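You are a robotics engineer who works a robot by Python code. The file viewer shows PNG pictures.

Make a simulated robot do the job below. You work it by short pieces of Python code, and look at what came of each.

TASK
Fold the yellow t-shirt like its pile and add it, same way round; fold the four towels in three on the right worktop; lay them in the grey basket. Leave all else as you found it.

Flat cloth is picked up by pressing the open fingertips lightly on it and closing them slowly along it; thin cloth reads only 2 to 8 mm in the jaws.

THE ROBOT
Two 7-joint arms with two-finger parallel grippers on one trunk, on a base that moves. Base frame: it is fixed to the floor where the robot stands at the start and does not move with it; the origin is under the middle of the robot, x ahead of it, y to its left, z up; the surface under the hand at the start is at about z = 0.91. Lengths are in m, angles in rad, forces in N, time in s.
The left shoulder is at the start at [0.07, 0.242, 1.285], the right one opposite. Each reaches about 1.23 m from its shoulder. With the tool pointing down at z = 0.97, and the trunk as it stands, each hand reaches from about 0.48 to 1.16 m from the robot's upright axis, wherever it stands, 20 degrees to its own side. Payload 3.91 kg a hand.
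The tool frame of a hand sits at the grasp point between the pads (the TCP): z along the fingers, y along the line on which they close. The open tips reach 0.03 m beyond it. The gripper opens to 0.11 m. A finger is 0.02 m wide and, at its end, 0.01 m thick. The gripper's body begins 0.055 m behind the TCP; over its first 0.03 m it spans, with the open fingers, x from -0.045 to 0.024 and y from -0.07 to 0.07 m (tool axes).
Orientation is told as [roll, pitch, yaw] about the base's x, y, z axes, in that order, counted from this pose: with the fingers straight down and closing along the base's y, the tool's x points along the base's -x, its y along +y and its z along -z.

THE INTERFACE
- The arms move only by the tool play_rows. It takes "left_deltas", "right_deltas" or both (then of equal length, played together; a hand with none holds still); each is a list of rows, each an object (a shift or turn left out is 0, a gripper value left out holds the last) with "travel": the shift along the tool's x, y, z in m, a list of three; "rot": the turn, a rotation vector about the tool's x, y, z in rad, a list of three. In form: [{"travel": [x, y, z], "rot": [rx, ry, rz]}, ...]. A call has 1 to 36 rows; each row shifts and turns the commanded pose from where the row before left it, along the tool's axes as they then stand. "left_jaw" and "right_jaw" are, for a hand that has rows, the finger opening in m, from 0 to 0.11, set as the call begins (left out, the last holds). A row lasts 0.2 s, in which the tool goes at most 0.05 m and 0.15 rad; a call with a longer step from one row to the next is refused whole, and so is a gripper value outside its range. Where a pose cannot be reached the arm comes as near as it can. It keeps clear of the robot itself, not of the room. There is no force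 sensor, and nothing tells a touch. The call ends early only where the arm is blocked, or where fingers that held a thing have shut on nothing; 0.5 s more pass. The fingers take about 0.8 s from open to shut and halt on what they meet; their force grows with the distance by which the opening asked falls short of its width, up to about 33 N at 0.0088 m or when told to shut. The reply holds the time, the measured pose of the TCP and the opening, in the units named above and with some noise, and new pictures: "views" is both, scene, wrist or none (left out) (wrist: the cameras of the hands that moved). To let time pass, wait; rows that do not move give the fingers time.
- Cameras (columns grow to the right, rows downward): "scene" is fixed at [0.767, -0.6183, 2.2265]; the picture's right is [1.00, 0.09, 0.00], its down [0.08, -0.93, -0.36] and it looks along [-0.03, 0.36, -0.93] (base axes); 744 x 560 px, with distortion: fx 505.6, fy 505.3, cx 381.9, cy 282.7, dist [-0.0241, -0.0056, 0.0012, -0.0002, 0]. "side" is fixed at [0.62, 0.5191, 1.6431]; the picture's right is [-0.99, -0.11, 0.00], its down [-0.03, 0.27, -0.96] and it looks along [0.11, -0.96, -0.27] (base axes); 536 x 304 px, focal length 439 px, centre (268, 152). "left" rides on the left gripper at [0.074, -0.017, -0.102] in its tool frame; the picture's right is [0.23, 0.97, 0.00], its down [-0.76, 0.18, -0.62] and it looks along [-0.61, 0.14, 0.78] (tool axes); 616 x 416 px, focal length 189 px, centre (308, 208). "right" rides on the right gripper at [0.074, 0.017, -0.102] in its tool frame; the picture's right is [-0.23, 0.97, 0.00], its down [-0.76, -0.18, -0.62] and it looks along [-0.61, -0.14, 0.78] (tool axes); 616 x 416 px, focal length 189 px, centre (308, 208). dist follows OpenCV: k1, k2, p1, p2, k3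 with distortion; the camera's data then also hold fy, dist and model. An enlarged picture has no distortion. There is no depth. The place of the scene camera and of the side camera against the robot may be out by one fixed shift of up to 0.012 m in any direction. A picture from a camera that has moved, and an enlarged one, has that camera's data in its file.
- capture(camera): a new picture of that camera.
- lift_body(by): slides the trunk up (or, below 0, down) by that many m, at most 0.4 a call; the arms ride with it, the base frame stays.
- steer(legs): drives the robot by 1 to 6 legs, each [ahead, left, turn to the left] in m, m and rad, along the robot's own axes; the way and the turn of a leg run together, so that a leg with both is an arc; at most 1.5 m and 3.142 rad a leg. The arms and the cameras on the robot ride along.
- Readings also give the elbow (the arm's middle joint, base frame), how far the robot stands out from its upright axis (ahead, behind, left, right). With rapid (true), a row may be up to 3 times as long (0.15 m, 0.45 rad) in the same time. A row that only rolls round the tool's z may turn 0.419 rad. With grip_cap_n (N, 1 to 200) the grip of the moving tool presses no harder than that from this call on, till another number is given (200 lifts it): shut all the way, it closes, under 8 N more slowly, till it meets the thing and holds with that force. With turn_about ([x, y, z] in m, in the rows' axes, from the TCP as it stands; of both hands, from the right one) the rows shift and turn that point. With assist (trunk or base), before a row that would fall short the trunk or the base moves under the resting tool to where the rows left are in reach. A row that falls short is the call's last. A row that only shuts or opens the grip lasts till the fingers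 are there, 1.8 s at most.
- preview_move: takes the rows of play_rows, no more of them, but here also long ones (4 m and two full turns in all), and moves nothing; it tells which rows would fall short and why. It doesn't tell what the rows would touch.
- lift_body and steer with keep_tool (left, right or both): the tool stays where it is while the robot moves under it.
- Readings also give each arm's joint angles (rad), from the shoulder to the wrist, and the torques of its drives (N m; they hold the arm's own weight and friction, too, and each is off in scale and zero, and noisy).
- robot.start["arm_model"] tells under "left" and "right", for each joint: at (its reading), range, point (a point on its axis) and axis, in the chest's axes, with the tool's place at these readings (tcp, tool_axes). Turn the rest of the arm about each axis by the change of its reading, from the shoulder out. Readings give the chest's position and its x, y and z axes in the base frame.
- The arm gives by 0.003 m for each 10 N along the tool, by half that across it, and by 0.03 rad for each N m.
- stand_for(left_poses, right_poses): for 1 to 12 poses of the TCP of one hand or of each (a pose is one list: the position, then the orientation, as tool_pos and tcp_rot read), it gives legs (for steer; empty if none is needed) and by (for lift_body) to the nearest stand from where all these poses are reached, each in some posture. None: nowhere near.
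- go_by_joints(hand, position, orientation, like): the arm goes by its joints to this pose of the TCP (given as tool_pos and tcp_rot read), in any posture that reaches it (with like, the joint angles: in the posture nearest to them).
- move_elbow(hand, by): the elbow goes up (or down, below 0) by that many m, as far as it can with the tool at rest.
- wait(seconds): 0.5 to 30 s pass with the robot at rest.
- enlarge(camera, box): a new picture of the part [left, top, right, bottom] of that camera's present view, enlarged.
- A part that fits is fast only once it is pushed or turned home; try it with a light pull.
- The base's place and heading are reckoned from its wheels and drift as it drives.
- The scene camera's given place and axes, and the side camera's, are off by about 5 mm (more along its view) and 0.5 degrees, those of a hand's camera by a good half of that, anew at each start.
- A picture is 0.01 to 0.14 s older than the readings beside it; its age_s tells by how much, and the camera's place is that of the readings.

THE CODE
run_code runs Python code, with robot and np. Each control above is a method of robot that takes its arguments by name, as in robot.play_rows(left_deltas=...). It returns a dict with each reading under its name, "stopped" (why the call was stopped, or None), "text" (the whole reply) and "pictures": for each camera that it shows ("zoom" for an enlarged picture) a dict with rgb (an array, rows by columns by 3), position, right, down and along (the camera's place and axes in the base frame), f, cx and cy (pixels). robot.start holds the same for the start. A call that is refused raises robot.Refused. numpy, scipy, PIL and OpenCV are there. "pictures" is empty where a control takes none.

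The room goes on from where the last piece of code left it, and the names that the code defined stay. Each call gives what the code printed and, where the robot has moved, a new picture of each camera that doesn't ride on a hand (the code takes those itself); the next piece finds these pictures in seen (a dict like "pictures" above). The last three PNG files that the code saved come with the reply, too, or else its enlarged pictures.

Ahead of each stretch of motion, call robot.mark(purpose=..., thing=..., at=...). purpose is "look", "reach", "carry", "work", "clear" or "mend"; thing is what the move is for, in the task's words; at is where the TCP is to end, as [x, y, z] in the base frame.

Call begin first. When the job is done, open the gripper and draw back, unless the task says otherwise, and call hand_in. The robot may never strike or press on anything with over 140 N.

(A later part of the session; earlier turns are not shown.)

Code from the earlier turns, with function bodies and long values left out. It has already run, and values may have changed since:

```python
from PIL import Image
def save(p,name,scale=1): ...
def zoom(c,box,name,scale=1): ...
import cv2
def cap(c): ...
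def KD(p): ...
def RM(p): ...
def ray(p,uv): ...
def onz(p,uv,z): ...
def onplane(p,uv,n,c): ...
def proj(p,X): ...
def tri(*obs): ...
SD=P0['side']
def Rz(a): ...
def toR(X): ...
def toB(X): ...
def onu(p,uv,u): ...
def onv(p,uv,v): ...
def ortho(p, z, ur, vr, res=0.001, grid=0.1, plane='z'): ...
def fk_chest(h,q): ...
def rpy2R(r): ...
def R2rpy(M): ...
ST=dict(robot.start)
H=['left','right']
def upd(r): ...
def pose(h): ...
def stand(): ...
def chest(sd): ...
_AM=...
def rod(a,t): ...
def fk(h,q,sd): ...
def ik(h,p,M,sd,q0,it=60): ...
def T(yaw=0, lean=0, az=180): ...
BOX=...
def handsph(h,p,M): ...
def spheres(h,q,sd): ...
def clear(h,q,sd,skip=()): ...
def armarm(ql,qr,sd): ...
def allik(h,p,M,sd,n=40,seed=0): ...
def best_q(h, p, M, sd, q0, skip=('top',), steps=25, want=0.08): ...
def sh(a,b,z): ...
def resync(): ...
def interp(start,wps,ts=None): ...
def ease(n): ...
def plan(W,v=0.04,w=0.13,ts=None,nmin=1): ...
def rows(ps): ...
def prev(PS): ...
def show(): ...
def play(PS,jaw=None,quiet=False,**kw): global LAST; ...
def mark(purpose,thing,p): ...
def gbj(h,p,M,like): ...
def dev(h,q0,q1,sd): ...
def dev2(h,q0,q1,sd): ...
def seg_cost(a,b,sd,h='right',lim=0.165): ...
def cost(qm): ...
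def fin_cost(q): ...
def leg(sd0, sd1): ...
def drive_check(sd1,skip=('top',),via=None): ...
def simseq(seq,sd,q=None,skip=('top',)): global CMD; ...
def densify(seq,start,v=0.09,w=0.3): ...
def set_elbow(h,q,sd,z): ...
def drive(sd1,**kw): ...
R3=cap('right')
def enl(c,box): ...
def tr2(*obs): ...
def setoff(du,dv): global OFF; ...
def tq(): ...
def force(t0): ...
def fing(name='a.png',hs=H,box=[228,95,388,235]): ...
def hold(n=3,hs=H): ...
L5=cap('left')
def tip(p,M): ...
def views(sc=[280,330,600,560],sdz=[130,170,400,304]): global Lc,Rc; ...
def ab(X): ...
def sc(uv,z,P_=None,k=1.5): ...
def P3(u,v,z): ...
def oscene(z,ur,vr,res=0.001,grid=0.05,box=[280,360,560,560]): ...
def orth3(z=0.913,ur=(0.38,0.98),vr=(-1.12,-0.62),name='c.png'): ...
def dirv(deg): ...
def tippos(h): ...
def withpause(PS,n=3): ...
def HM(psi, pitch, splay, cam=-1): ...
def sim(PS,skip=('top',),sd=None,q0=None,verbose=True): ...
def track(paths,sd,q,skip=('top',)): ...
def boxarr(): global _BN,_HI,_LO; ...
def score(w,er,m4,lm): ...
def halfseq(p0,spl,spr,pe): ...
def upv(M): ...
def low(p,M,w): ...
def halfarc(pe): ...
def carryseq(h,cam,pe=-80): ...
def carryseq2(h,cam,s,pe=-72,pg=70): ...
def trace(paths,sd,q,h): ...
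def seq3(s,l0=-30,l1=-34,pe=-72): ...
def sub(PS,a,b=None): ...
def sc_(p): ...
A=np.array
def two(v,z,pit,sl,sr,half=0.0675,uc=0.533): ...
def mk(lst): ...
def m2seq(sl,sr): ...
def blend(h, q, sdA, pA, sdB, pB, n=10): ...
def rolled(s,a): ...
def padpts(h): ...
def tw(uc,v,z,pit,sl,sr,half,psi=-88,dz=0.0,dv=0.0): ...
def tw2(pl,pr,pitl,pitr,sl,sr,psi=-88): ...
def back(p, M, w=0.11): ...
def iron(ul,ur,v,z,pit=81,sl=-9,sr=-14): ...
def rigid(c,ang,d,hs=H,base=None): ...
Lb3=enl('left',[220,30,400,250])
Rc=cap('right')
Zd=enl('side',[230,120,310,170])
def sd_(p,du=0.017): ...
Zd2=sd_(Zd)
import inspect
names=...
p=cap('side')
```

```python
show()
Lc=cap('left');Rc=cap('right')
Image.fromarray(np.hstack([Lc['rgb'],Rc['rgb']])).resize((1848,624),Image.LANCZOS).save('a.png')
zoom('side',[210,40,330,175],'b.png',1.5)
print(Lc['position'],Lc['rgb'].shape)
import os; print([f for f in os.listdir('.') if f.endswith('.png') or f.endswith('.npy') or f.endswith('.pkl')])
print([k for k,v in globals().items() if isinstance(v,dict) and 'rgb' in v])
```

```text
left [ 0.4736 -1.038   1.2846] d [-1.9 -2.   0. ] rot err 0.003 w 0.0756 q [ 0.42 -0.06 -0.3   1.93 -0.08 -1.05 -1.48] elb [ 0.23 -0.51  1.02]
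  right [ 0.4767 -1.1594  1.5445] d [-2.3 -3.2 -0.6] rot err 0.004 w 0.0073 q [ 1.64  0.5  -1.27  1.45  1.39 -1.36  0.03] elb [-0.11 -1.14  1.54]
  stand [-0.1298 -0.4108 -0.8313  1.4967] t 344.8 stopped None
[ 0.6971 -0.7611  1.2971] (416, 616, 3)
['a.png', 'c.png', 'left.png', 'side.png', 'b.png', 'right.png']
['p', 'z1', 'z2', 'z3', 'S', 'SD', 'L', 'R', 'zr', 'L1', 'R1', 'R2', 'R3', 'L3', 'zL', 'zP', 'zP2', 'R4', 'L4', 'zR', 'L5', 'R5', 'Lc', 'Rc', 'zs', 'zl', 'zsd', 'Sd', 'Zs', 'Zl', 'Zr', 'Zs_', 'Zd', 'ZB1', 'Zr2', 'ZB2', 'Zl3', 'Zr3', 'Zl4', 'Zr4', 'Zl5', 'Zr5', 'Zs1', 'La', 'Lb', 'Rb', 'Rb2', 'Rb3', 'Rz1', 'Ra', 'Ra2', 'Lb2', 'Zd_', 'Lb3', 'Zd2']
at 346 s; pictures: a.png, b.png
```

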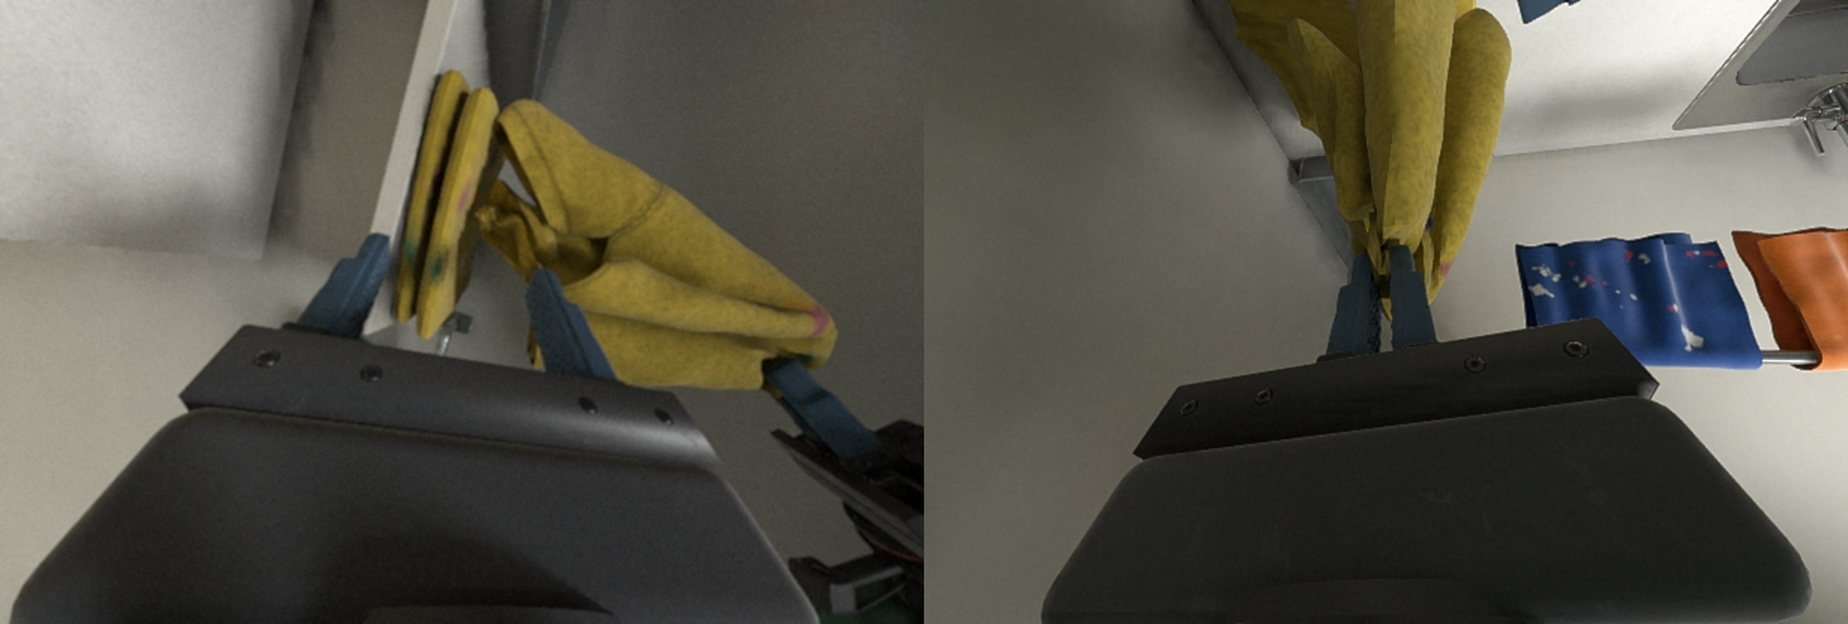

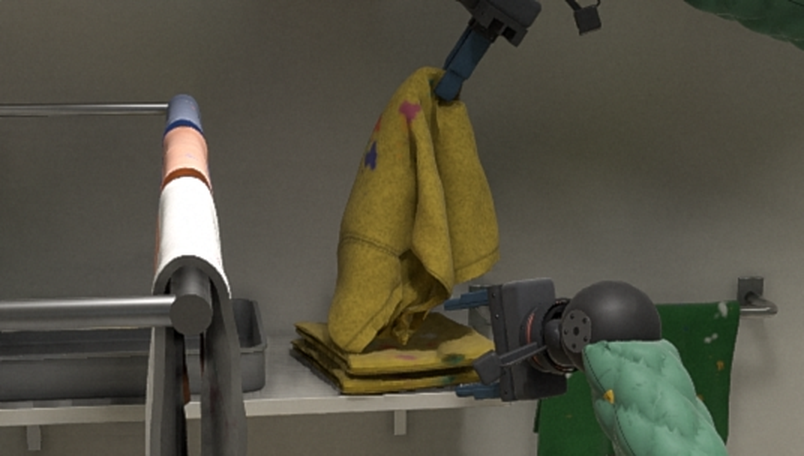

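```python
def sheet(names,name,wd=600):
    ims=[]
    for n in names:
        im=Image.fromarray(globals()[n]['rgb']); im=im.resize((wd,int(im.height*wd/im.width)),Image.LANCZOS); a=np.array(im); cv2.putText(a,n,(5,20),0,0.7,(255,0,0),2); ims.append(a)
    hgt=max(a.shape[0] for a in ims); ims=[np.pad(a,((0,hgt-a.shape[0]),(0,0),(0,0))) for a in ims]
    while len(ims)%3: ims.append(np.zeros_like(ims[0]))
    Image.fromarray(np.vstack([np.hstack(ims[i:i+3]) for i in range(0,len(ims),3)])).save(name)
sheet(['S','z1','z2','z3','SD','zr'],'a.png')
sheet(['R1','L1','R3','zL','zP','zP2'],'b.png')
sheet(['zR','L5','R5','Zl','Zr','Zs'],'c.png')
```

```text
at 346 s; pictures: a.png, b.png, c.png
```

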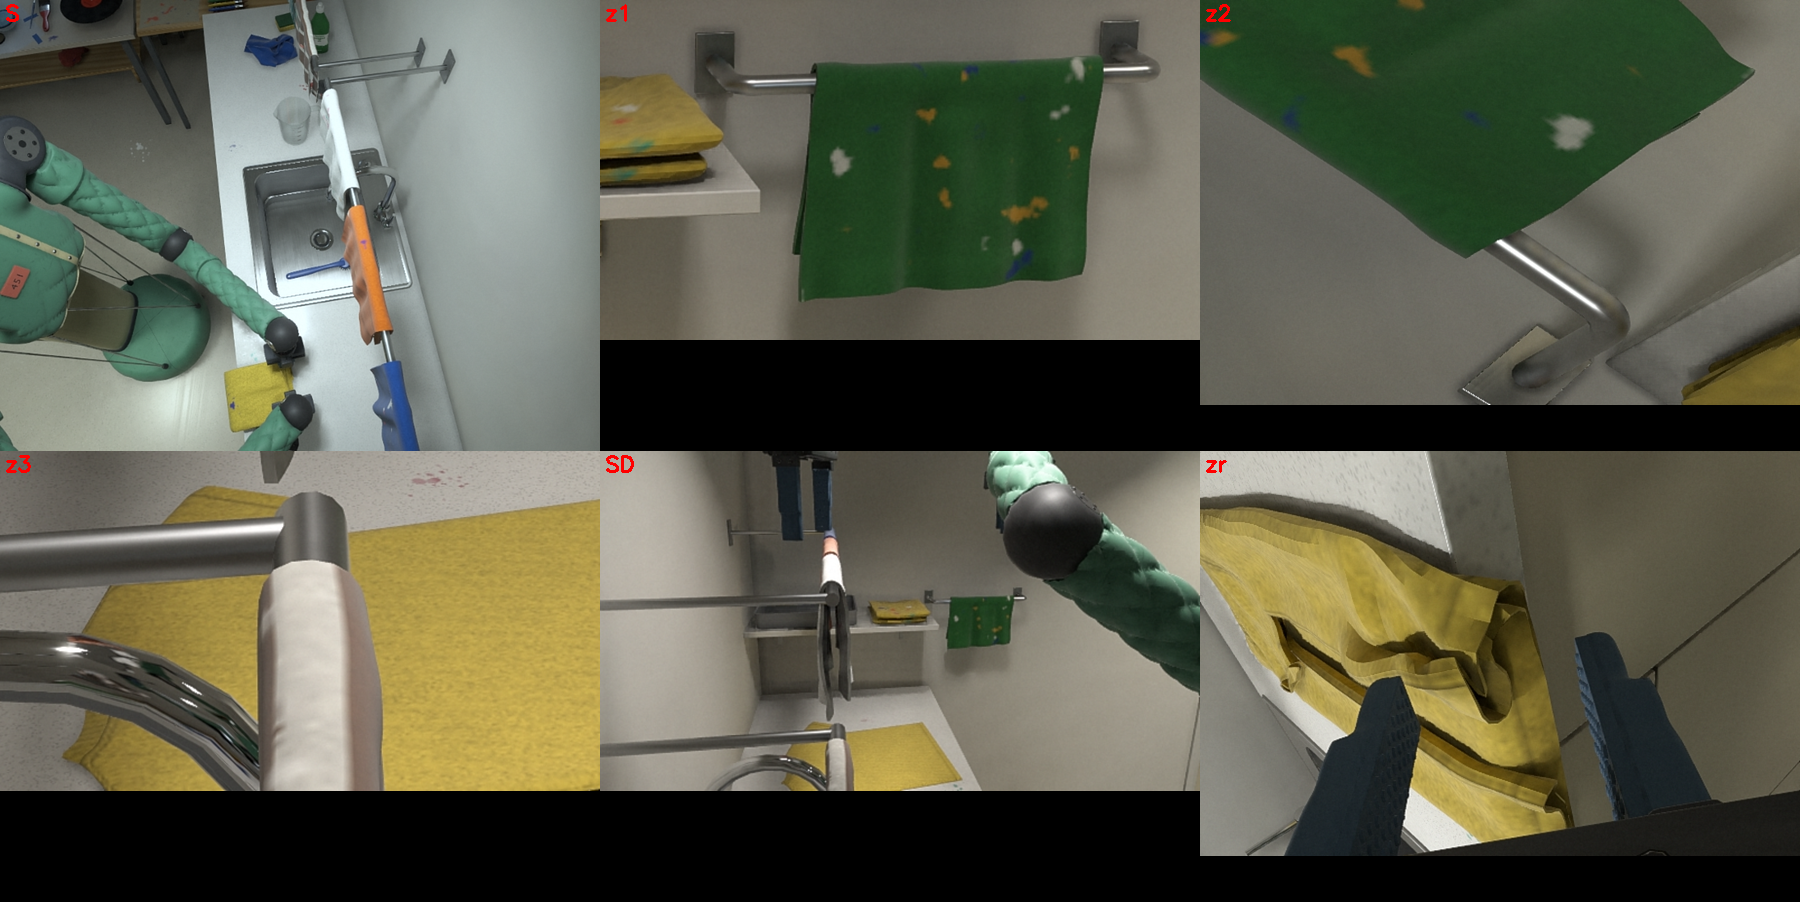

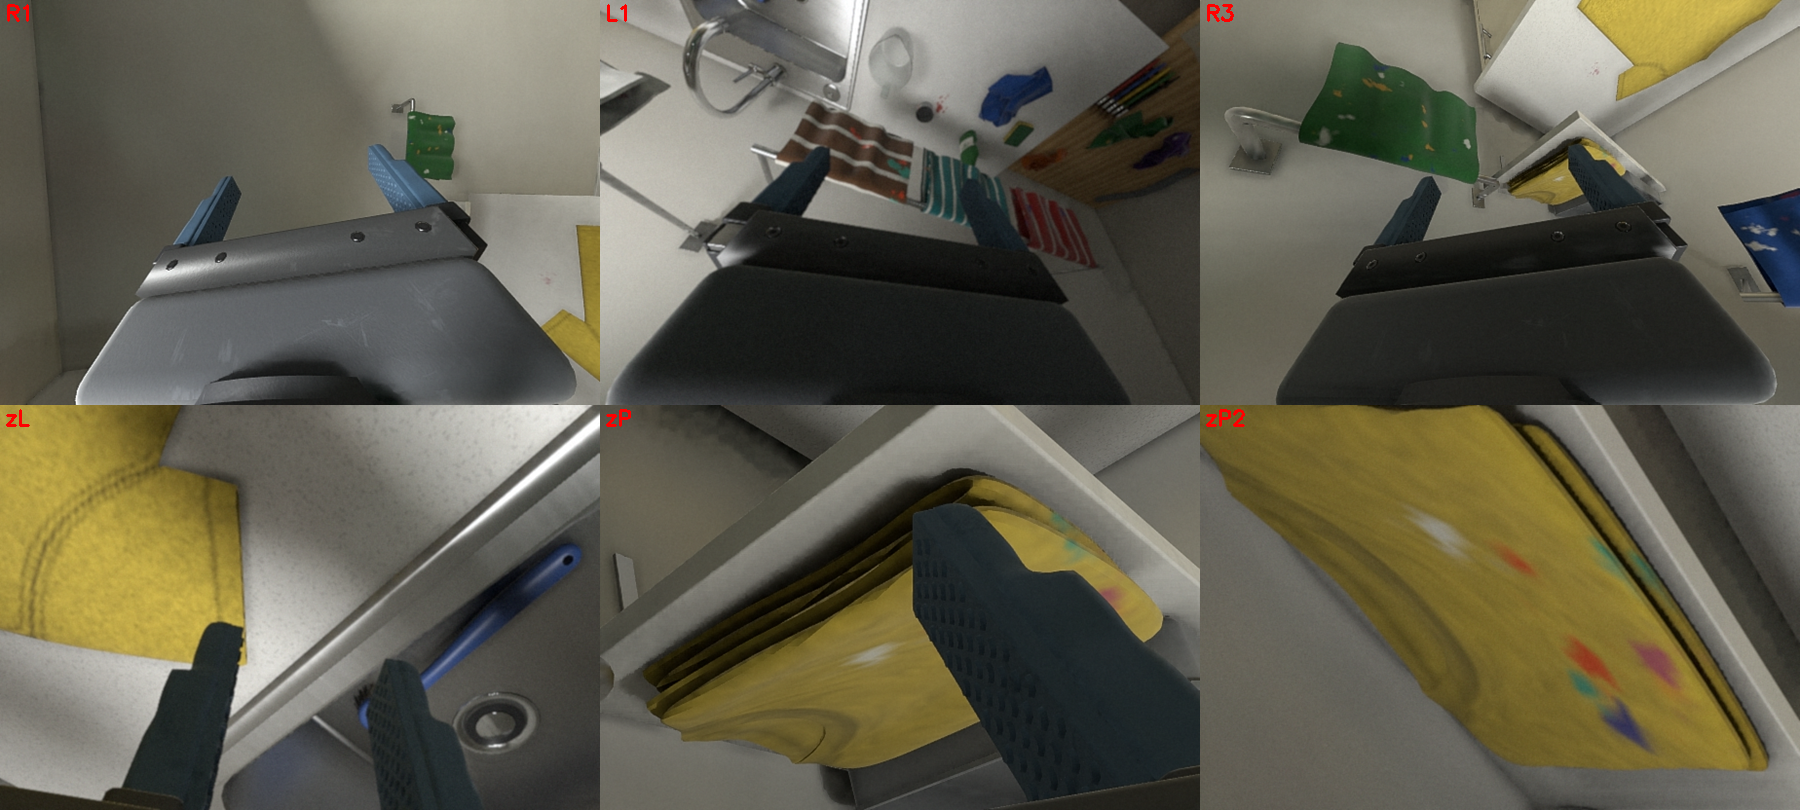

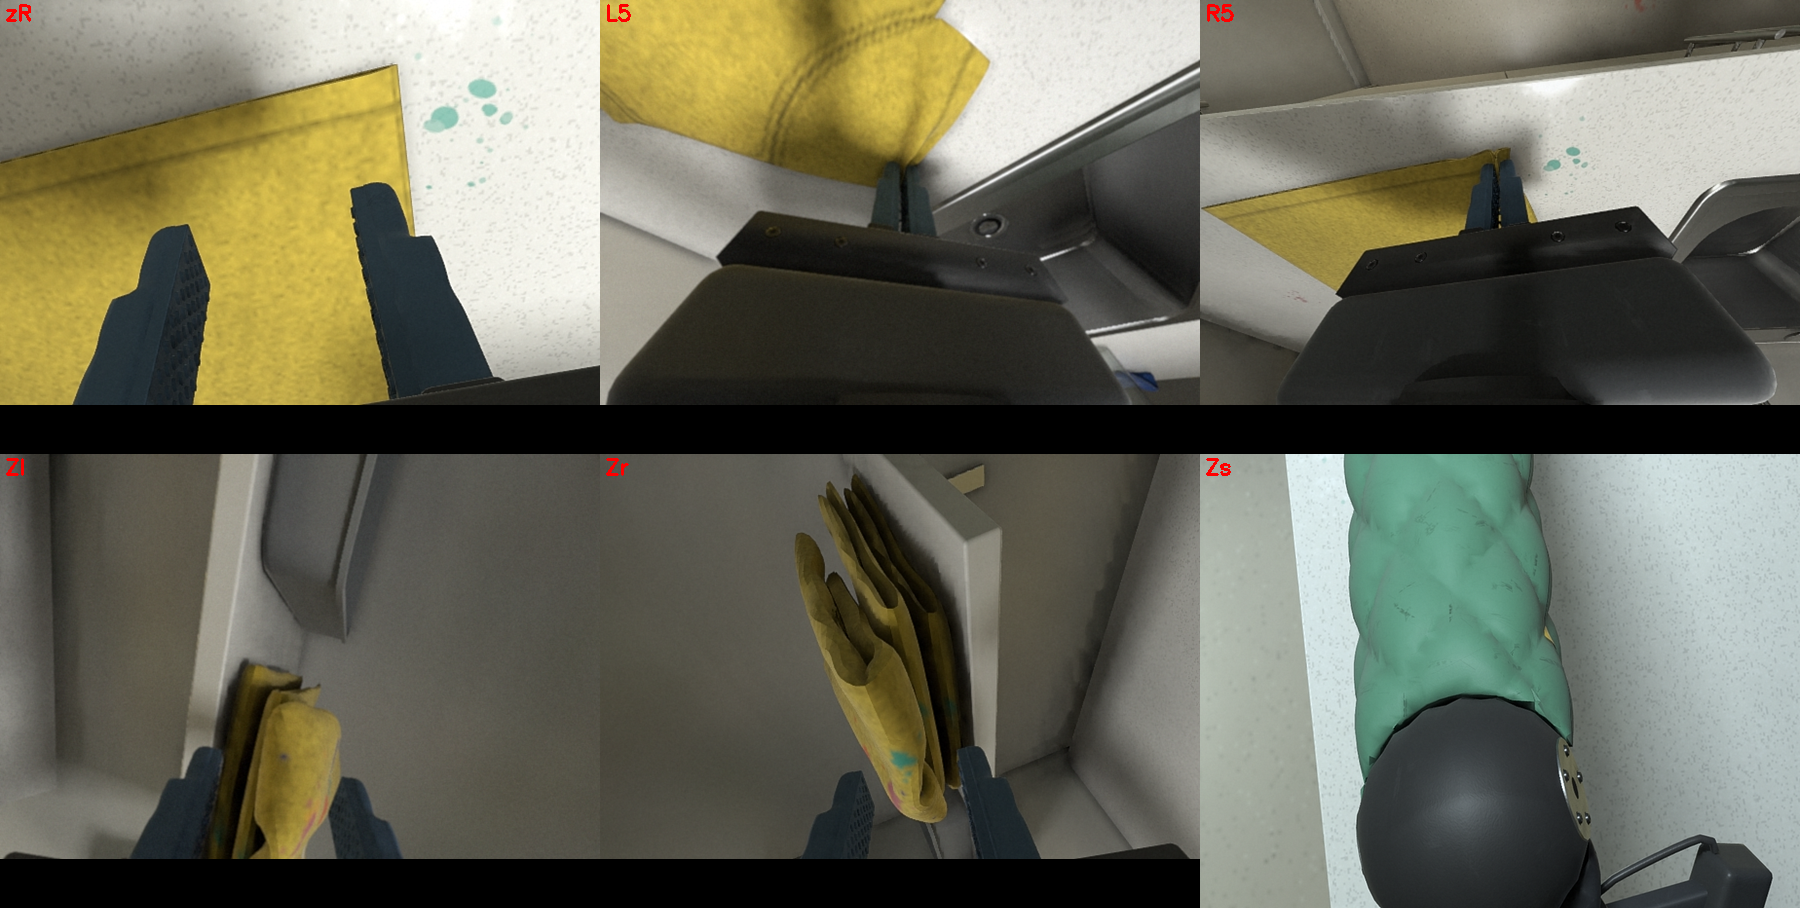

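```python
P0=robot.start['pictures']; print(P0.keys())
ims=[ortho(sc_(P0['scene']),0.912,(0.36,1.0),(-1.25,-0.5),grid=0.05),ortho(sd_(SD),0.912,(0.36,1.0),(-1.25,-0.5),grid=0.05)]
Image.fromarray(np.hstack(ims)).save('a.png')
ims=[ortho(p_,0.912,(0.36,1.0),(-1.25,-0.5),grid=0.05) for p_ in (R3,L5)]
Image.fromarray(np.hstack(ims)).save('b.png')
print({h:_AM[h]['rg'].round(2).tolist() for h in H})
```

```text
dict_keys(['scene', 'right', 'left', 'side'])
{'left': [[-1.15, 2.97], [-0.4, 2.57], [-2.57, 2.57], [0.03, 2.51], [-2.86, 2.86], [-2.01, 2.01], [-3.0, 3.0]], 'right': [[-1.15, 2.97], [-0.4, 2.57], [-2.57, 2.57], [0.03, 2.51], [-2.86, 2.86], [-2.01, 2.01], [-3.0, 3.0]]}
at 346 s; pictures: a.png, b.png
```

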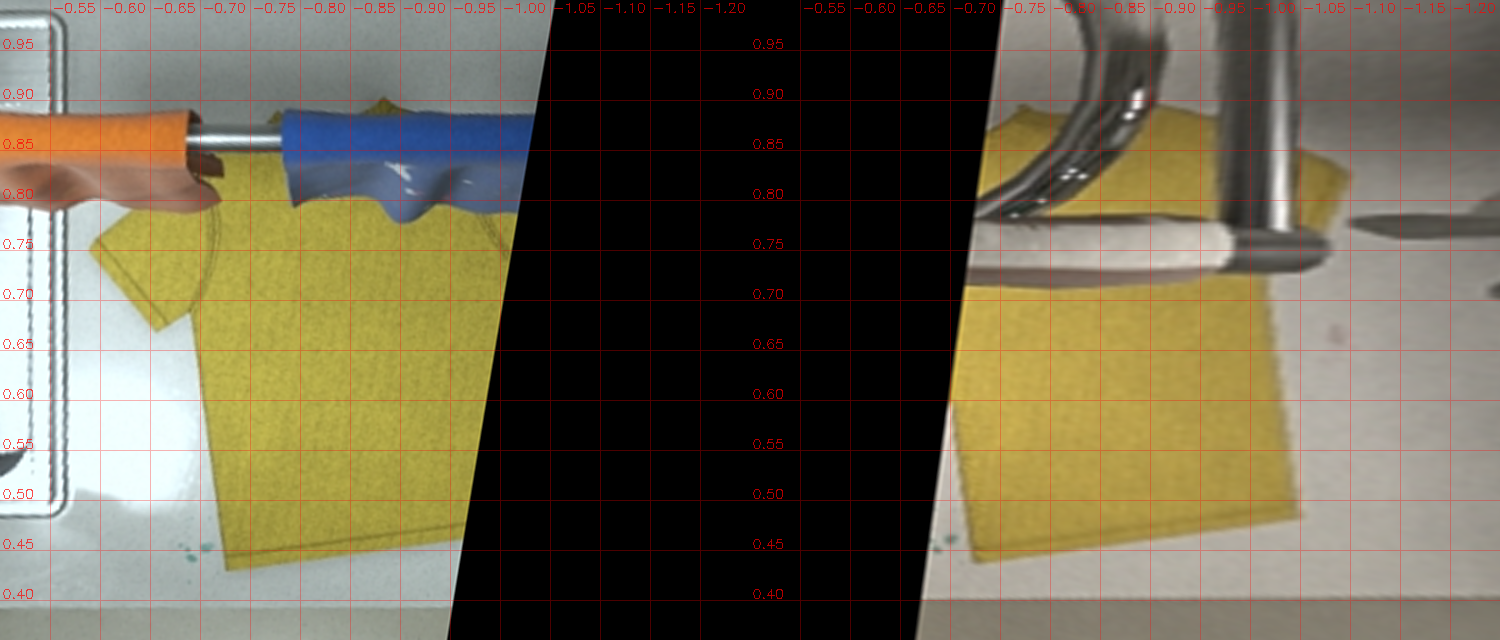

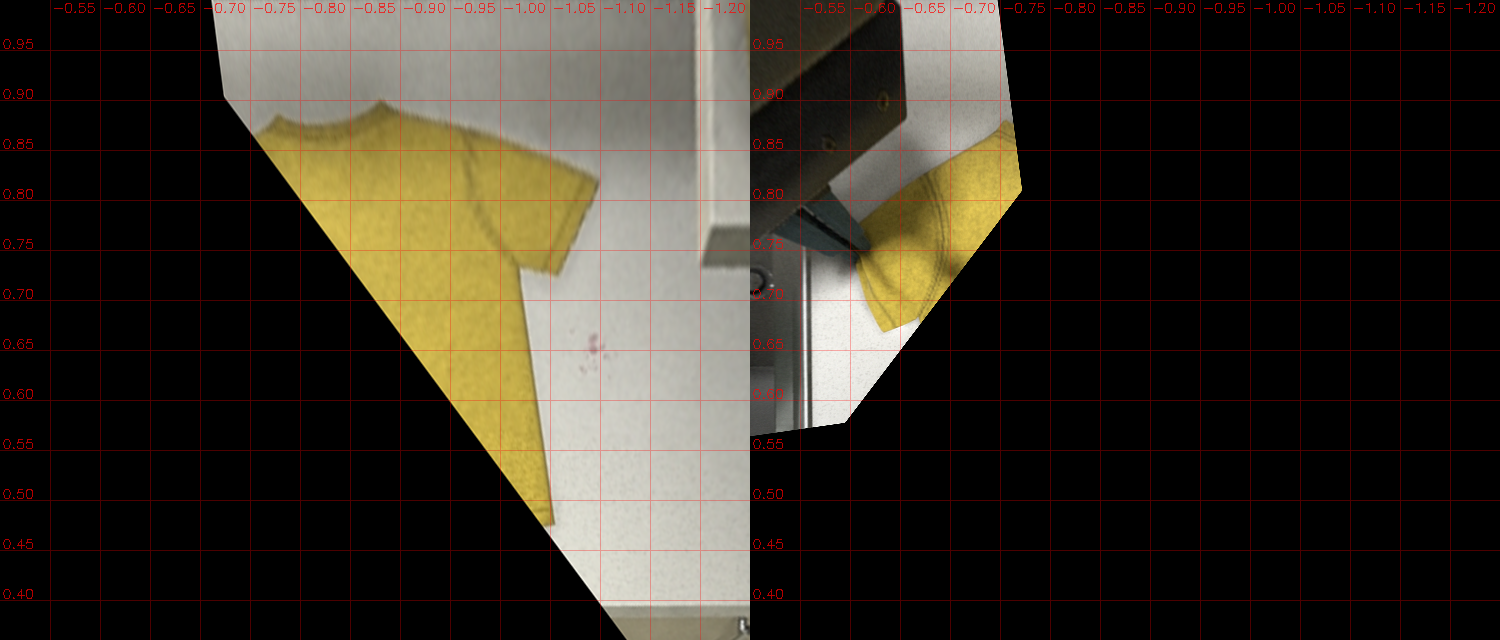

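```python
Zs=zoom('side',[250,85,300,150],'a.png',1.8)
Zl=zoom('left',[130,40,460,290],'b.png',1.8)
Zr=zoom('right',[180,0,420,200],'c.png',1.5)
print(Zs['rgb'].shape,Zl['rgb'].shape,Zr['rgb'].shape)
```

```text
(304, 536, 3) (416, 616, 3) (416, 616, 3)
at 346 s; pictures: a.png, b.png, c.png
```

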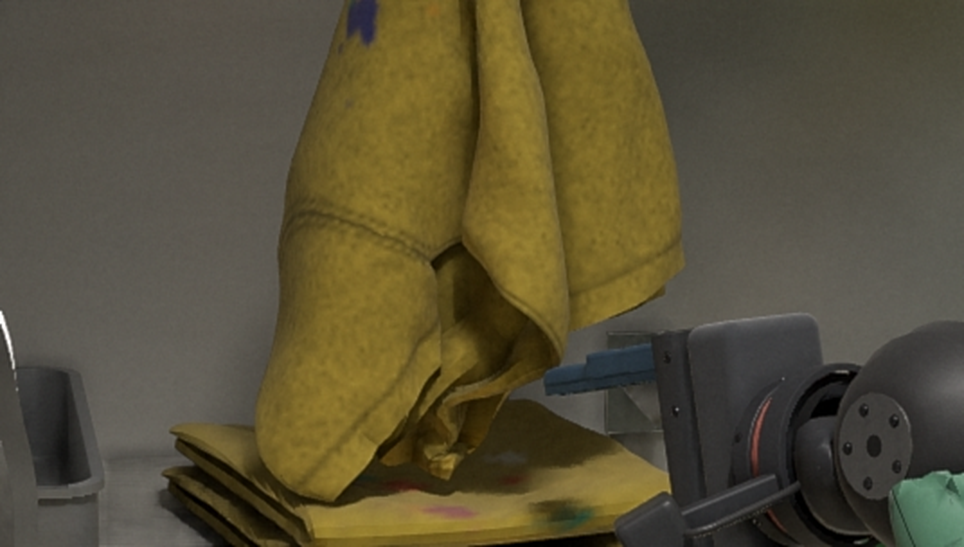

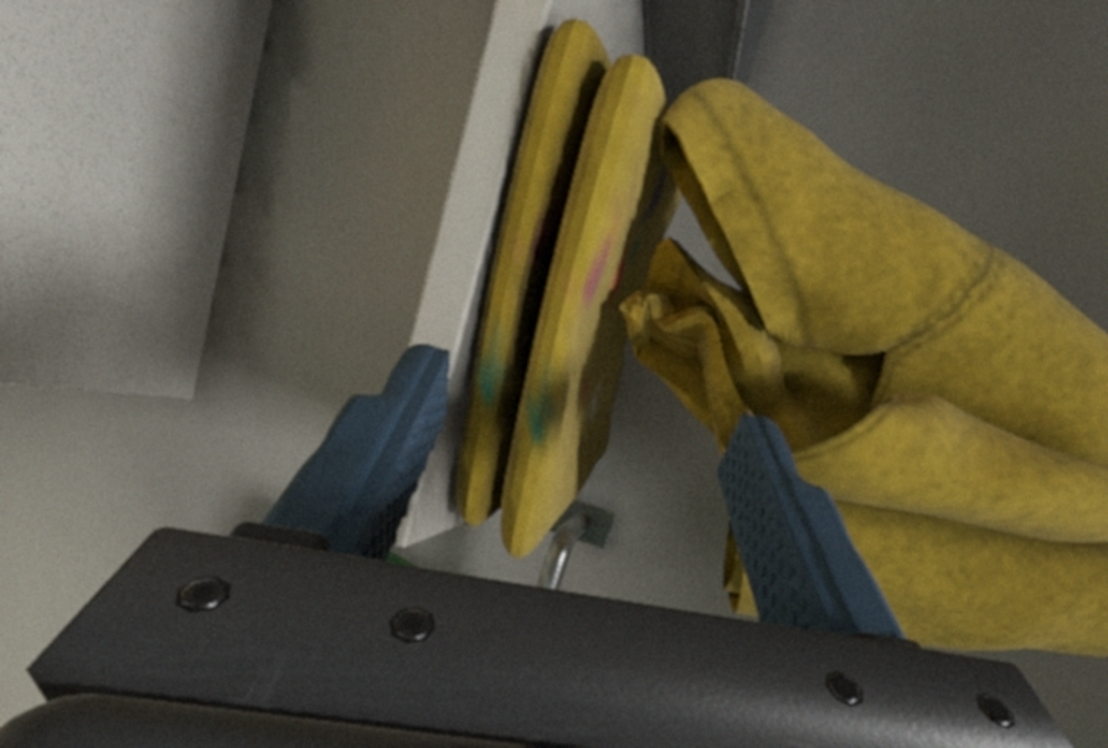

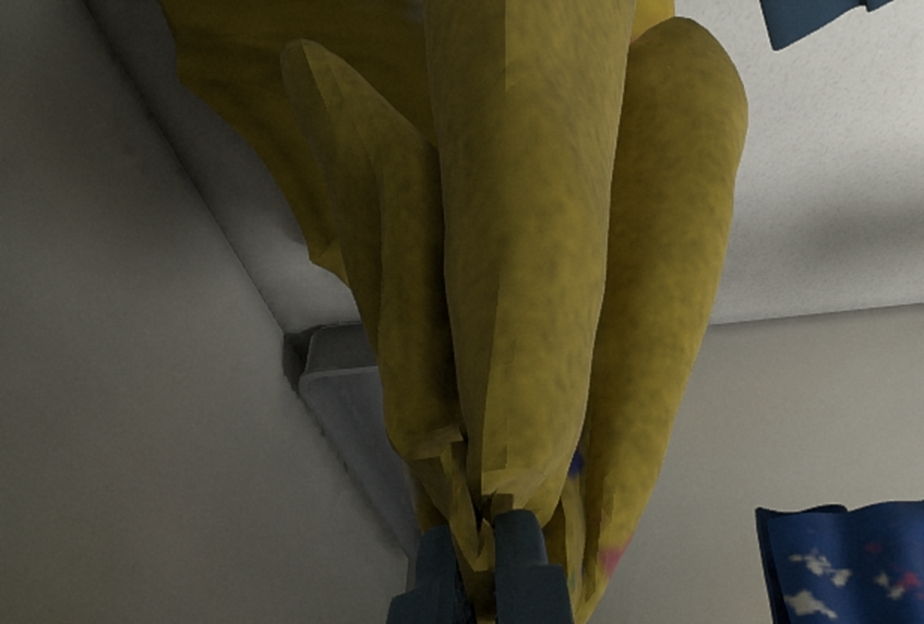

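```python
def T2(*o): 
    X,e=tr2(*o); return X.round(3),np.round(e,4)
Sz=sd_(Zs)
print('corner',T2((Sz,(445/1.8,475/1.8)),(Zl,(622/1.8,306/1.8))))
print('armpit',T2((Sz,(430/1.8,262/1.8)),(Zl,(885/1.8,352/1.8))))
print('sleeve low',T2((Sz,(337/1.8,500/1.8)),(Zl,(663/1.8,130/1.8))))
print('seam bulge',T2((Sz,(465/1.8,243/1.8)),(Zl,(875/1.8,402/1.8))))
print('hem end',T2((Sz,(682/1.8,268/1.8)),(Zl,(737/1.8,612/1.8))))
print(tippos('right'),tippos('left'))
BOX['pile']=(A([0.425,-1.315,1.22]),A([0.64,-1.095,1.262])); boxarr()
sdP=stand(); sdW=A([-0.13,-0.411,-0.24,1.494])
def tl(u,v,z,psi,pit,sp,cam=1): return tip(P3(u,v,z),HM(psi,pit,sp,cam))
def trr(u,v,z,psi,pit,sp,cam=-1): return tip(P3(u,v,z),HM(psi,pit,sp,cam))
seq=[('A',{'right':[trr(0.49,-1.15,1.555,-88,12,-32),trr(0.46,-1.02,1.575,-88,15,-32),trr(0.43,-0.90,1.575,-88,18,-32)],
           'left':[tl(0.46,-1.0,1.27,-60,78,0),tl(0.44,-0.90,1.25,-62,100,0),tl(0.46,-0.86,1.25,-65,125,0)]}),
     ('B',{'left':[tl(0.49,-0.925,1.32,-65,130,0)]}),
     ('C',{'left':[tl(0.49,-0.80,1.40,-50,90,5),tl(0.47,-0.72,1.50,-30,50,10)],'right':[trr(0.43,-0.91,1.53,-85,20,-32),trr(0.43,-0.92,1.45,-75,25,-32)]})]
q=simseq(seq,sdP)
```

```text
corner (array([ 0.533, -1.14 ,  1.262]), array([0.0009, 0.0009]))
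armpit (array([ 0.54 , -1.126,  1.357]), array([0.0005, 0.0005]))
sleeve low (array([ 0.582, -1.105,  1.263]), array([0.0001, 0.0001]))
seam bulge (array([ 0.525, -1.135,  1.363]), array([0.0003, 0.0003]))
hem end (array([ 0.429, -1.155,  1.346]), array([0.0008, 0.0008]))
[ 0.495 -1.16   1.52 ] [ 0.4901 -1.061   1.2765]
A
 sim right n 10 err 0.000 [ 1.77  0.45 -1.29  1.93  1.31 -1.55  0.51] elb [-0.07 -1.13  1.61] (0.46, 'q6', 10) [('wallR', (0.142, 0)), ('blue', (0.244, 0)), ('rail', (0.254, 0))]
 sim left n 10 err 0.000 [-0.02  0.13 -0.21  2.04 -0.03  0.2  -1.39] elb [ 0.16 -0.28  0.96] (0.33, 'q4', 5) [('pile', (0.099, 0)), ('shelf', (0.117, 0)), ('top*', (0.119, 10))]
 arms 0.220
B
 sim left n 2 err 0.000 [ 0.16  0.07 -0.22  1.95 -0.04  0.19 -1.4 ] elb [ 0.21 -0.37  0.97] (0.47, 'q4', 0) [('top*', (0.111, 2)), ('pile', (0.18, 2)), ('shelf', (0.189, 2))]
 arms 0.309
C
 sim left n 12 err 0.086 [ 0.61 -0.28  0.01  2.47 -0.41 -1.91 -1.69] elb [ 0.21 -0.65  1.09] (0.04, 'q4', 6) [('top*', (0.052, 7)), ('pile', (0.18, 0)), ('orange', (0.186, 3))]
 sim right n 12 err 0.000 [ 1.63  0.54 -1.39  2.03  1.12 -1.36  0.3 ] elb [-0.11 -1.15  1.53] (0.46, 'q6', 1) [('wallR', (0.139, 12)), ('grail', (0.268, 12)), ('blue', (0.285, 12))]
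 arms 0.080
at 346 s; pictures: none, as the robot has not moved
```

```python
v0=-0.82
def qnow(): return {h:np.array(ST[h+'_joint angles']) for h in H}
def startof(q,sd): return {h:fk(h,q[h],sd)[:2] for h in H}
def run(seq,sd,q,skip=('top',)):
    w,er,m4,lm,q2=track(densify(seq,startof(q,sd)),sd,q,skip); return w,er,m4,lm,q2
def turn(q,sdA,sdB):
    out={}
    for h in H:
        P=fk(h,q[h],sdA)[:2]; out[h],e=blend(h,q[h],sdA,P,sdB,P)
    return out
seqA=[('A',{'right':[trr(0.49,-1.15,1.555,-88,12,-32),trr(0.42,-1.05,1.56,-88,15,-32),trr(0.30,-0.98,1.52,-88,18,-32)],
           'left':[tl(0.45,-1.0,1.27,-60,78,0),tl(0.37,-0.92,1.23,-62,95,0),tl(0.31,-0.91,1.21,-65,120,0)]}),
     ('B',{'left':[tl(0.338,-0.965,1.28,-65,125,0)]}),
     ('C',{'left':[tl(0.34,-0.90,1.31,-50,90,5),tl(0.31,-0.84,1.36,-35,60,10)],'right':[trr(0.28,-1.0,1.45,-85,25,-32),trr(0.26,-1.03,1.38,-75,30,-32)]})]
seqE=[('E0',{'right':[trr(0.22,-1.03,1.25,-30,60,-15),trr(0.22,-0.92,1.04,10,100,0)]}),
      ('E',{'right':[trr(0.30,-0.87,1.06,10,110,0)]}),
      ('F',{'right':[trr(0.30,-0.96,1.14,5,80,-5),trr(0.30,v0-0.15,1.25,0,50,-10)],'left':[tl(0.30,-0.74,1.33,-15,55,10),tl(0.30,v0+0.15,1.25,0,50,10)]}),
      ('G',mk([tw(0.45,v0,1.15,40,10,-10,0.15,0),tw(0.62,v0,1.02,25,10,-10,0.15,0),tw(0.80,v0,0.925,10,10,-10,0.15,0)]))]
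for zel in (None,1.1,1.2,1.3,1.4):
    q=qnow()
    if zel: q['left']=set_elbow('left',q['left'],sdP,zel)
    r=run(seqA,sdP,q); print(zel,'A',r[:4],r[4]['left'].round(2))
    for sd in (sdW,A([-0.13,-0.411,-0.24,1.40]),A([-0.16,-0.55,-0.15,1.42])):
        q2=turn(r[4],sdP,sd); r2=run(seqE,sd,q2); print('    ',sd,r2[:4],r2[4]['left'].round(2),r2[4]['right'].round(2))
```

```text
None A ((0.119, 'r wallR 10'), 0.0, 1.44, (-0.1, 'l q2 13')) [ 0.21 -0.35 -0.47  2.49 -0.6  -1.72 -1.48]
     [-0.13  -0.411 -0.24   1.494] ((-0.014, 'r pile 23'), 0.241, 1.02, (-0.12, 'l q2 10')) [ 0.68 -0.21 -0.18  1.02  0.02 -1.48 -1.08] [-1.1   2.55  0.33  1.57 -0.71  0.33  1.54]
     [-0.13  -0.411 -0.24   1.4  ] ((0.003, 'r shelf 18'), 0.176, 1.15, (-0.13, 'l q2 16')) [ 0.7  -0.32 -0.    1.15 -0.16 -1.64 -1.19] [-1.11  2.52  0.43  1.5   2.37 -0.45 -1.56]
     [-0.16 -0.55 -0.15  1.42] ((-0.049, 'r grail 18'), 0.156, 1.01, (-0.13, 'l q2 13')) [ 0.69 -0.3   0.08  1.17 -0.16 -1.63 -1.37] [ 1.05  0.52 -1.08  1.01  1.21 -1.29 -1.36]
1.1 A ((0.048, 'l top 2'), 0.0, 1.44, (0.02, 'l q4 13')) [ 0.42 -0.02 -0.61  2.49 -0.41 -1.93 -1.11]
     [-0.13  -0.411 -0.24   1.494] ((-0.014, 'r pile 23'), 0.241, 1.02, (-0.06, 'l q2 12')) [ 0.68 -0.21 -0.17  1.02  0.01 -1.48 -1.09] [-1.1   2.55  0.33  1.57 -0.71  0.33  1.54]
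     [-0.13  -0.411 -0.24   1.4  ] ((0.003, 'r shelf 18'), 0.176, 1.15, (-0.13, 'l q2 16')) [ 0.7  -0.32 -0.    1.15 -0.16 -1.64 -1.19] [-1.11  2.52  0.43  1.5   2.37 -0.45 -1.56]
     [-0.16 -0.55 -0.15  1.42] ((-0.049, 'r grail 18'), 0.156, 1.01, (-0.13, 'l q2 15')) [ 0.69 -0.3   0.09  1.17 -0.16 -1.63 -1.37] [ 1.05  0.52 -1.08  1.01  1.21 -1.29 -1.36]
1.2 A ((0.077, 'l top 5'), 0.0, 1.44, (0.02, 'l q4 13')) [ 0.42 -0.01 -0.61  2.49 -0.4  -1.93 -1.1 ]
     [-0.13  -0.411 -0.24   1.494] ((-0.014, 'r pile 23'), 0.241, 1.02, (-0.06, 'l q2 12')) [ 0.68 -0.21 -0.17  1.02  0.01 -1.48 -1.09] [-1.1   2.55  0.33  1.57 -0.71  0.33  1.54]
     [-0.13  -0.411 -0.24   1.4  ] ((0.003, 'r shelf 18'), 0.176, 1.15, (-0.13, 'l q2 18')) [ 0.7  -0.32 -0.    1.15 -0.16 -1.64 -1.19] [-1.11  2.52  0.43  1.5   2.37 -0.45 -1.56]
     [-0.16 -0.55 -0.15  1.42] ((-0.049, 'r grail 18'), 0.156, 1.01, (-0.13, 'l q2 15')) [ 0.69 -0.3   0.09  1.17 -0.16 -1.63 -1.37] [ 1.05  0.52 -1.08  1.01  1.21 -1.29 -1.36]
1.3 A ((0.06, 'l white 0'), 0.0, 1.44, (0.02, 'l q4 13')) [ 0.46  0.04 -0.64  2.49 -0.36 -1.95 -1.03]
     [-0.13  -0.411 -0.24   1.494] ((-0.014, 'r pile 23'), 0.241, 1.02, (-0.04, 'l q2 12')) [ 0.68 -0.2  -0.2   1.02  0.04 -1.48 -1.07] [-1.1   2.55  0.33  1.57 -0.71  0.33  1.54]
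     [-0.13  -0.411 -0.24   1.4  ] ((0.003, 'r shelf 18'), 0.176, 1.15, (-0.1, 'l q2 20')) [ 0.7  -0.31 -0.03  1.15 -0.13 -1.64 -1.17] [-1.11  2.52  0.43  1.5   2.37 -0.45 -1.56]
     [-0.16 -0.55 -0.15  1.42] ((-0.049, 'r grail 18'), 0.156, 1.01, (-0.11, 'l q2 15')) [ 0.69 -0.29  0.06  1.17 -0.14 -1.64 -1.36] [ 1.05  0.52 -1.08  1.01  1.21 -1.29 -1.36]
1.4 A ((0.018, 'l white 0'), 0.0, 1.44, (0.02, 'l q4 13')) [ 1.42  0.59 -1.5   2.49  0.42 -1.91  0.19]
     [-0.13  -0.411 -0.24   1.494] ((-0.014, 'r pile 23'), 0.241, 1.02, (0.02, 'l q6 12')) [ 1.33  0.2  -1.89  1.02  1.45 -0.9  -0.43] [-1.1   2.55  0.33  1.57 -0.71  0.33  1.54]
     [-0.13  -0.411 -0.24   1.4  ] ((0.003, 'r shelf 18'), 0.176, 1.15, (0.03, 'r q4 0')) [ 1.4   0.26 -1.8   1.15  1.42 -1.02 -0.39] [-1.11  2.52  0.43  1.5   2.37 -0.45 -1.56]
     [-0.16 -0.55 -0.15  1.42] ((-0.049, 'r grail 18'), 0.156, 1.01, (0.02, 'r q3 5')) [ 1.36  0.34 -1.76  1.17  1.41 -1.01 -0.55] [ 1.05  0.52 -1.08  1.01  1.21 -1.29 -1.36]
at 346 s; pictures: none, as the robot has not moved
```

```python
def mkA(uc,vc,zc):
    # corner is at (+0.038,+0.02,-0.258) from right tips
    rt=P3(uc-0.038,vc-0.02,zc+0.258); f=HM(-65,125,0,1)[:,2]; c=P3(uc,vc,zc)
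    return [('A',{'right':[trr(0.49,-1.15,1.555,-88,12,-32),trr(*((rt+P3(0.49,-1.15,1.575))/2),-88,15,-32),trr(*rt,-88,18,-32)],
           'left':[tl(0.46,-1.0,1.27,-60,78,0),tl(*(c-0.07*f+P3(0,-0.03,0.0)),-62,100,0),tl(*(c-0.05*f),-65,120,0)]}),
     ('B',{'left':[tl(*(c+0.025*f),-65,125,0)]})]
def mkC(L,R): return [('C',{'left':[tl(L[0],L[1]-0.08,L[2]-0.08,-50,100,5),tl(*L,-40,70,5)],'right':[trr(0.45,-1.0,1.52,-85,25,-32),trr(*R,-75,30,-32)]})]
def mkE(L):
    c=P3(*L)+P3(0.02,-0.04,-0.32)
    return [('E0',{'right':[trr(0.42,-1.0,1.36,-40,55,-20),trr(c[0]-0.07,c[1]-0.02,c[2]-0.02,-5,100,-10)]}),
      ('E',{'right':[trr(c[0]+0.02,c[1],c[2]+0.01,-5,105,-10)]}),
      ('F',{'right':[trr(0.45,-0.93,1.27,0,80,-10),trr(0.38,v0-0.15,1.38,0,60,-10)],'left':[tl(0.45,-0.74,1.44,-20,65,10),tl(0.38,v0+0.15,1.38,0,60,10)]}),
      ('G',mk([tw(0.42,v0,1.25,55,10,-10,0.15,0),tw(0.60,v0,1.05,35,10,-10,0.15,0),tw(0.80,v0,0.925,10,10,-10,0.15,0)]))]
for zel in (None,1.2,1.4):
  for L in ((0.5,-0.85,1.48),(0.55,-0.88,1.48)):
    q=qnow()
    if zel: q['left']=set_elbow('left',q['left'],sdP,zel)
    r=run(mkA(0.52,-0.98,1.31)+mkC(L,(0.44,-1.05,1.48)),sdP,q); print(zel,L,'A',r[:4],r[4]['left'].round(2),r[4]['right'].round(2))
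    for sd in (sdW,A([-0.13,-0.411,-0.4,1.494]),A([-0.2,-0.5,-0.24,1.494])):
        q2=turn(r[4],sdP,sd); r2=run(mkE(L),sd,q2); print('    ',sd,r2[:4],r2[4]['left'].round(2),r2[4]['right'].round(2))
```

```text
None (0.5, -0.85, 1.48) A ((0.094, 'l top 5'), 0.0, 1.45, (0.09, 'l q2 10')) [ 0.59 -0.16 -0.12  2.35 -0.24 -1.71 -1.56] [ 1.65  0.62 -1.38  1.87  1.13 -1.28  0.05]
     [-0.13  -0.411 -0.24   1.494] ((-0.01, 'r pile 20'), 0.0, 0.7, (-0.09, 'l q2 9')) [ 0.68 -0.19 -0.2   1.02  0.05 -1.48 -1.07] [ 1.23  0.46 -1.62  0.7   1.72 -1.03 -1.66]
     [-0.13  -0.411 -0.4    1.494] ((0.001, 'r pile 17'), 0.0, 0.33, (-0.11, 'l q2 9')) [ 0.6  -0.12 -0.03  1.18 -0.01 -1.55 -1.11] [ 1.3   0.11 -2.06  0.33  2.22 -1.02 -1.89]
     [-0.2   -0.5   -0.24   1.494] ((-0.008, 'r pile 19'), 0.0, 0.32, (-0.1, 'l q2 9')) [ 0.75 -0.15 -0.05  0.92  0.03 -1.45 -1.22] [ 1.28  0.17 -1.92  0.32  2.09 -1.02 -1.79]
None (0.55, -0.88, 1.48) A ((0.094, 'l top 5'), 0.0, 1.45, (0.16, 'l q2 10')) [ 0.64 -0.09 -0.1   2.23 -0.17 -1.65 -1.5 ] [ 1.65  0.62 -1.38  1.87  1.13 -1.28  0.05]
     [-0.13  -0.411 -0.24   1.494] ((-0.01, 'r pile 20'), 0.0, 0.7, (-0.11, 'l q2 9')) [ 0.69 -0.17 -0.25  1.02  0.09 -1.48 -1.04] [ 1.22  0.46 -1.61  0.7   1.71 -1.04 -1.66]
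     [-0.13  -0.411 -0.4    1.494] ((0.001, 'r pile 17'), 0.0, 0.33, (-0.09, 'l q2 9')) [ 0.61 -0.1  -0.05  1.18  0.02 -1.55 -1.09] [ 1.3   0.11 -2.03  0.33  2.19 -1.02 -1.89]
     [-0.2   -0.5   -0.24   1.494] ((-0.009, 'r pile 19'), 0.0, 0.32, (-0.08, 'l q2 9')) [ 0.75 -0.13 -0.08  0.92  0.05 -1.45 -1.21] [ 1.28  0.17 -1.91  0.32  2.07 -1.02 -1.78]
1.2 (0.5, -0.85, 1.48) A ((0.092, 'l top 6'), 0.0, 1.45, (0.17, 'l q4 10')) [ 0.89  0.59 -0.63  2.35  0.2  -1.73 -0.69] [ 1.65  0.62 -1.38  1.87  1.13 -1.28  0.05]
     [-0.13  -0.411 -0.24   1.494] ((-0.01, 'r pile 20'), 0.0, 0.7, (-0.04, 'l q2 13')) [ 0.69 -0.17 -0.24  1.02  0.08 -1.48 -1.05] [ 1.23  0.46 -1.62  0.7   1.72 -1.03 -1.66]
     [-0.13  -0.411 -0.4    1.494] ((0.001, 'r pile 17'), 0.0, 0.33, (0.04, 'l q6 11')) [ 1.44  0.39 -2.08  1.18  1.53 -0.78 -0.3 ] [ 1.3   0.11 -2.06  0.33  2.22 -1.02 -1.89]
     [-0.2   -0.5   -0.24   1.494] ((-0.008, 'r pile 19'), 0.0, 0.32, (0.02, 'l q6 12')) [ 1.24  0.29 -1.67  0.92  1.38 -0.98 -0.66] [ 1.28  0.17 -1.92  0.32  2.09 -1.02 -1.79]
1.2 (0.55, -0.88, 1.48) A ((0.082, 'l white 10'), 0.0, 1.45, (0.28, 'l q4 10')) [ 0.95  0.65 -0.69  2.23  0.26 -1.61 -0.65] [ 1.65  0.62 -1.38  1.87  1.13 -1.28  0.05]
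     [-0.13  -0.411 -0.24   1.494] ((-0.01, 'r pile 20'), 0.0, 0.7, (0.05, 'l q6 11')) [ 1.35  0.19 -1.94  1.02  1.49 -0.87 -0.43] [ 1.22  0.46 -1.61  0.7   1.71 -1.04 -1.66]
     [-0.13  -0.411 -0.4    1.494] ((0.001, 'r pile 17'), 0.0, 0.33, (0.1, 'l q6 11')) [ 1.47  0.37 -2.15  1.18  1.59 -0.74 -0.3 ] [ 1.3   0.11 -2.03  0.33  2.19 -1.02 -1.89]
     [-0.2   -0.5   -0.24   1.494] ((-0.009, 'r pile 19'), 0.0, 0.32, (0.05, 'l q6 12')) [ 1.27  0.28 -1.74  0.92  1.44 -0.95 -0.65] [ 1.28  0.17 -1.91  0.32  2.07 -1.02 -1.78]
1.4 (0.5, -0.85, 1.48) A ((-0.005, 'l white 10'), 0.0, 1.45, (0.17, 'l q4 10')) [ 1.46  0.89 -1.3   2.35  0.43 -1.56 -0.16] [ 1.65  0.62 -1.38  1.87  1.13 -1.28  0.05]
     [-0.13  -0.411 -0.24   1.494] ((-0.01, 'r pile 20'), 0.0, 0.7, (0.07, 'l q6 13')) [ 1.35  0.19 -1.94  1.02  1.49 -0.87 -0.43] [ 1.23  0.46 -1.62  0.7   1.72 -1.03 -1.66]
     [-0.13  -0.411 -0.4    1.494] ((0.001, 'r pile 17'), 0.0, 0.33, (0.06, 'l q6 11')) [ 1.45  0.38 -2.11  1.18  1.55 -0.77 -0.3 ] [ 1.3   0.11 -2.06  0.33  2.22 -1.02 -1.89]
     [-0.2   -0.5   -0.24   1.494] ((-0.008, 'r pile 19'), 0.0, 0.32, (0.04, 'l q6 12')) [ 1.26  0.28 -1.72  0.92  1.43 -0.95 -0.65] [ 1.28  0.17 -1.92  0.32  2.09 -1.02 -1.79]
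1.4 (0.55, -0.88, 1.48) A ((-0.006, 'l white 10'), 0.0, 1.45, (0.28, 'l q4 10')) [ 1.52  0.9  -1.37  2.23  0.44 -1.43 -0.17] [ 1.65  0.62 -1.38  1.87  1.13 -1.28  0.05]
     [-0.13  -0.411 -0.24   1.494] ((-0.01, 'r pile 20'), 0.0, 0.7, (0.04, 'l q6 12')) [ 1.34  0.19 -1.92  1.02  1.47 -0.89 -0.43] [ 1.22  0.46 -1.61  0.7   1.71 -1.04 -1.66]
     [-0.13  -0.411 -0.4    1.494] ((0.001, 'r pile 17'), 0.0, 0.33, (0.03, 'l q6 13')) [ 1.42  0.4  -2.04  1.18  1.5  -0.8  -0.31] [ 1.3   0.11 -2.03  0.33  2.19 -1.02 -1.89]
     [-0.2   -0.5   -0.24   1.494] ((-0.009, 'r pile 19'), 0.0, 0.32, (0.07, 'l q6 12')) [ 1.28  0.28 -1.78  0.92  1.47 -0.93 -0.65] [ 1.28  0.17 -1.91  0.32  2.07 -1.02 -1.78]
at 346 s; pictures: none, as the robot has not moved
```

```python
c=P3(0.52,-0.98,1.31); rt=c+P3(-0.038,-0.02,0.258); f=HM(-65,125,0,1)[:,2]
W={'right':[trr(0.493,-1.155,1.553,-88,11,-32),trr(0.487,-1.08,1.57,-88,14,-32),trr(*rt,-88,16,-32)],
   'left':[tl(0.478,-1.015,1.272,-60,80,0),tl(0.48,-0.95,1.265,-62,100,0),tl(*(c-0.068*f),-65,118,0)]}
PS=plan(W,v=0.03,w=0.12); sim(PS)
for a,b in zip(PS['right'],PS['left']):
    cc=a[0]+0.03*a[1][:,2]+P3(0.038,0.02,-0.258); print((cc-(b[0]+0.03*b[1][:,2])).round(3))
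mark('mend','yellow t-shirt: take it back over the worktop to refold it',W['right'][-1][0])
play(PS,jaw={'left':0.05,'right':None})
Lc=cap('left'); Zs=zoom('side',[235,60,325,180],'a.png',1.8); Zl=zoom('left',[150,20,460,260],'b.png',1.8)
```

```text
sim right n 9 err 0.000 [ 1.73  0.46 -1.29  1.71  1.31 -1.46  0.31] elb [-0.07 -1.14  1.58] (0.54, 'q6', 9) [('wallR', (0.137, 0)), ('blue', (0.245, 0)), ('rail', (0.255, 0))]
 sim left n 9 err 0.000 [ 0.13  0.12 -0.24  1.97  0.01  0.   -1.42] elb [ 0.21 -0.34  0.97] (0.34, 'q2', 0) [('pile', (0.094, 0)), ('top*', (0.105, 9)), ('shelf', (0.112, 0))]
 arms 0.220
[ 0.043 -0.079 -0.015]
[ 0.048 -0.095  0.001]
[ 0.053 -0.118  0.021]
[ 0.051 -0.13   0.033]
[ 0.049 -0.127  0.043]
[ 0.046 -0.114  0.047]
[ 0.042 -0.098  0.046]
[ 0.034 -0.079  0.044]
[ 0.027 -0.061  0.041]
[ 0.024 -0.05   0.039]
  left [ 0.4831 -0.9078  1.2572] d [-2.1 -2.3  0.3] rot err 0.003 w 0.0496 q [ 0.13  0.13 -0.24  1.98  0.02 -0.01 -1.42] elb [ 0.21 -0.34  0.97]
  right [ 0.4631 -0.9957  1.5922] d [-2.7 -2.1 -0.3] rot err 0.007 w 0.0073 q [ 1.74  0.45 -1.3   1.71  1.32 -1.47  0.31] elb [-0.08 -1.13  1.59]
  stand [-0.1298 -0.4108 -0.8313  1.4933] t 349.4 stopped None
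at 350 s; pictures: scene, side, a.png, b.png
```

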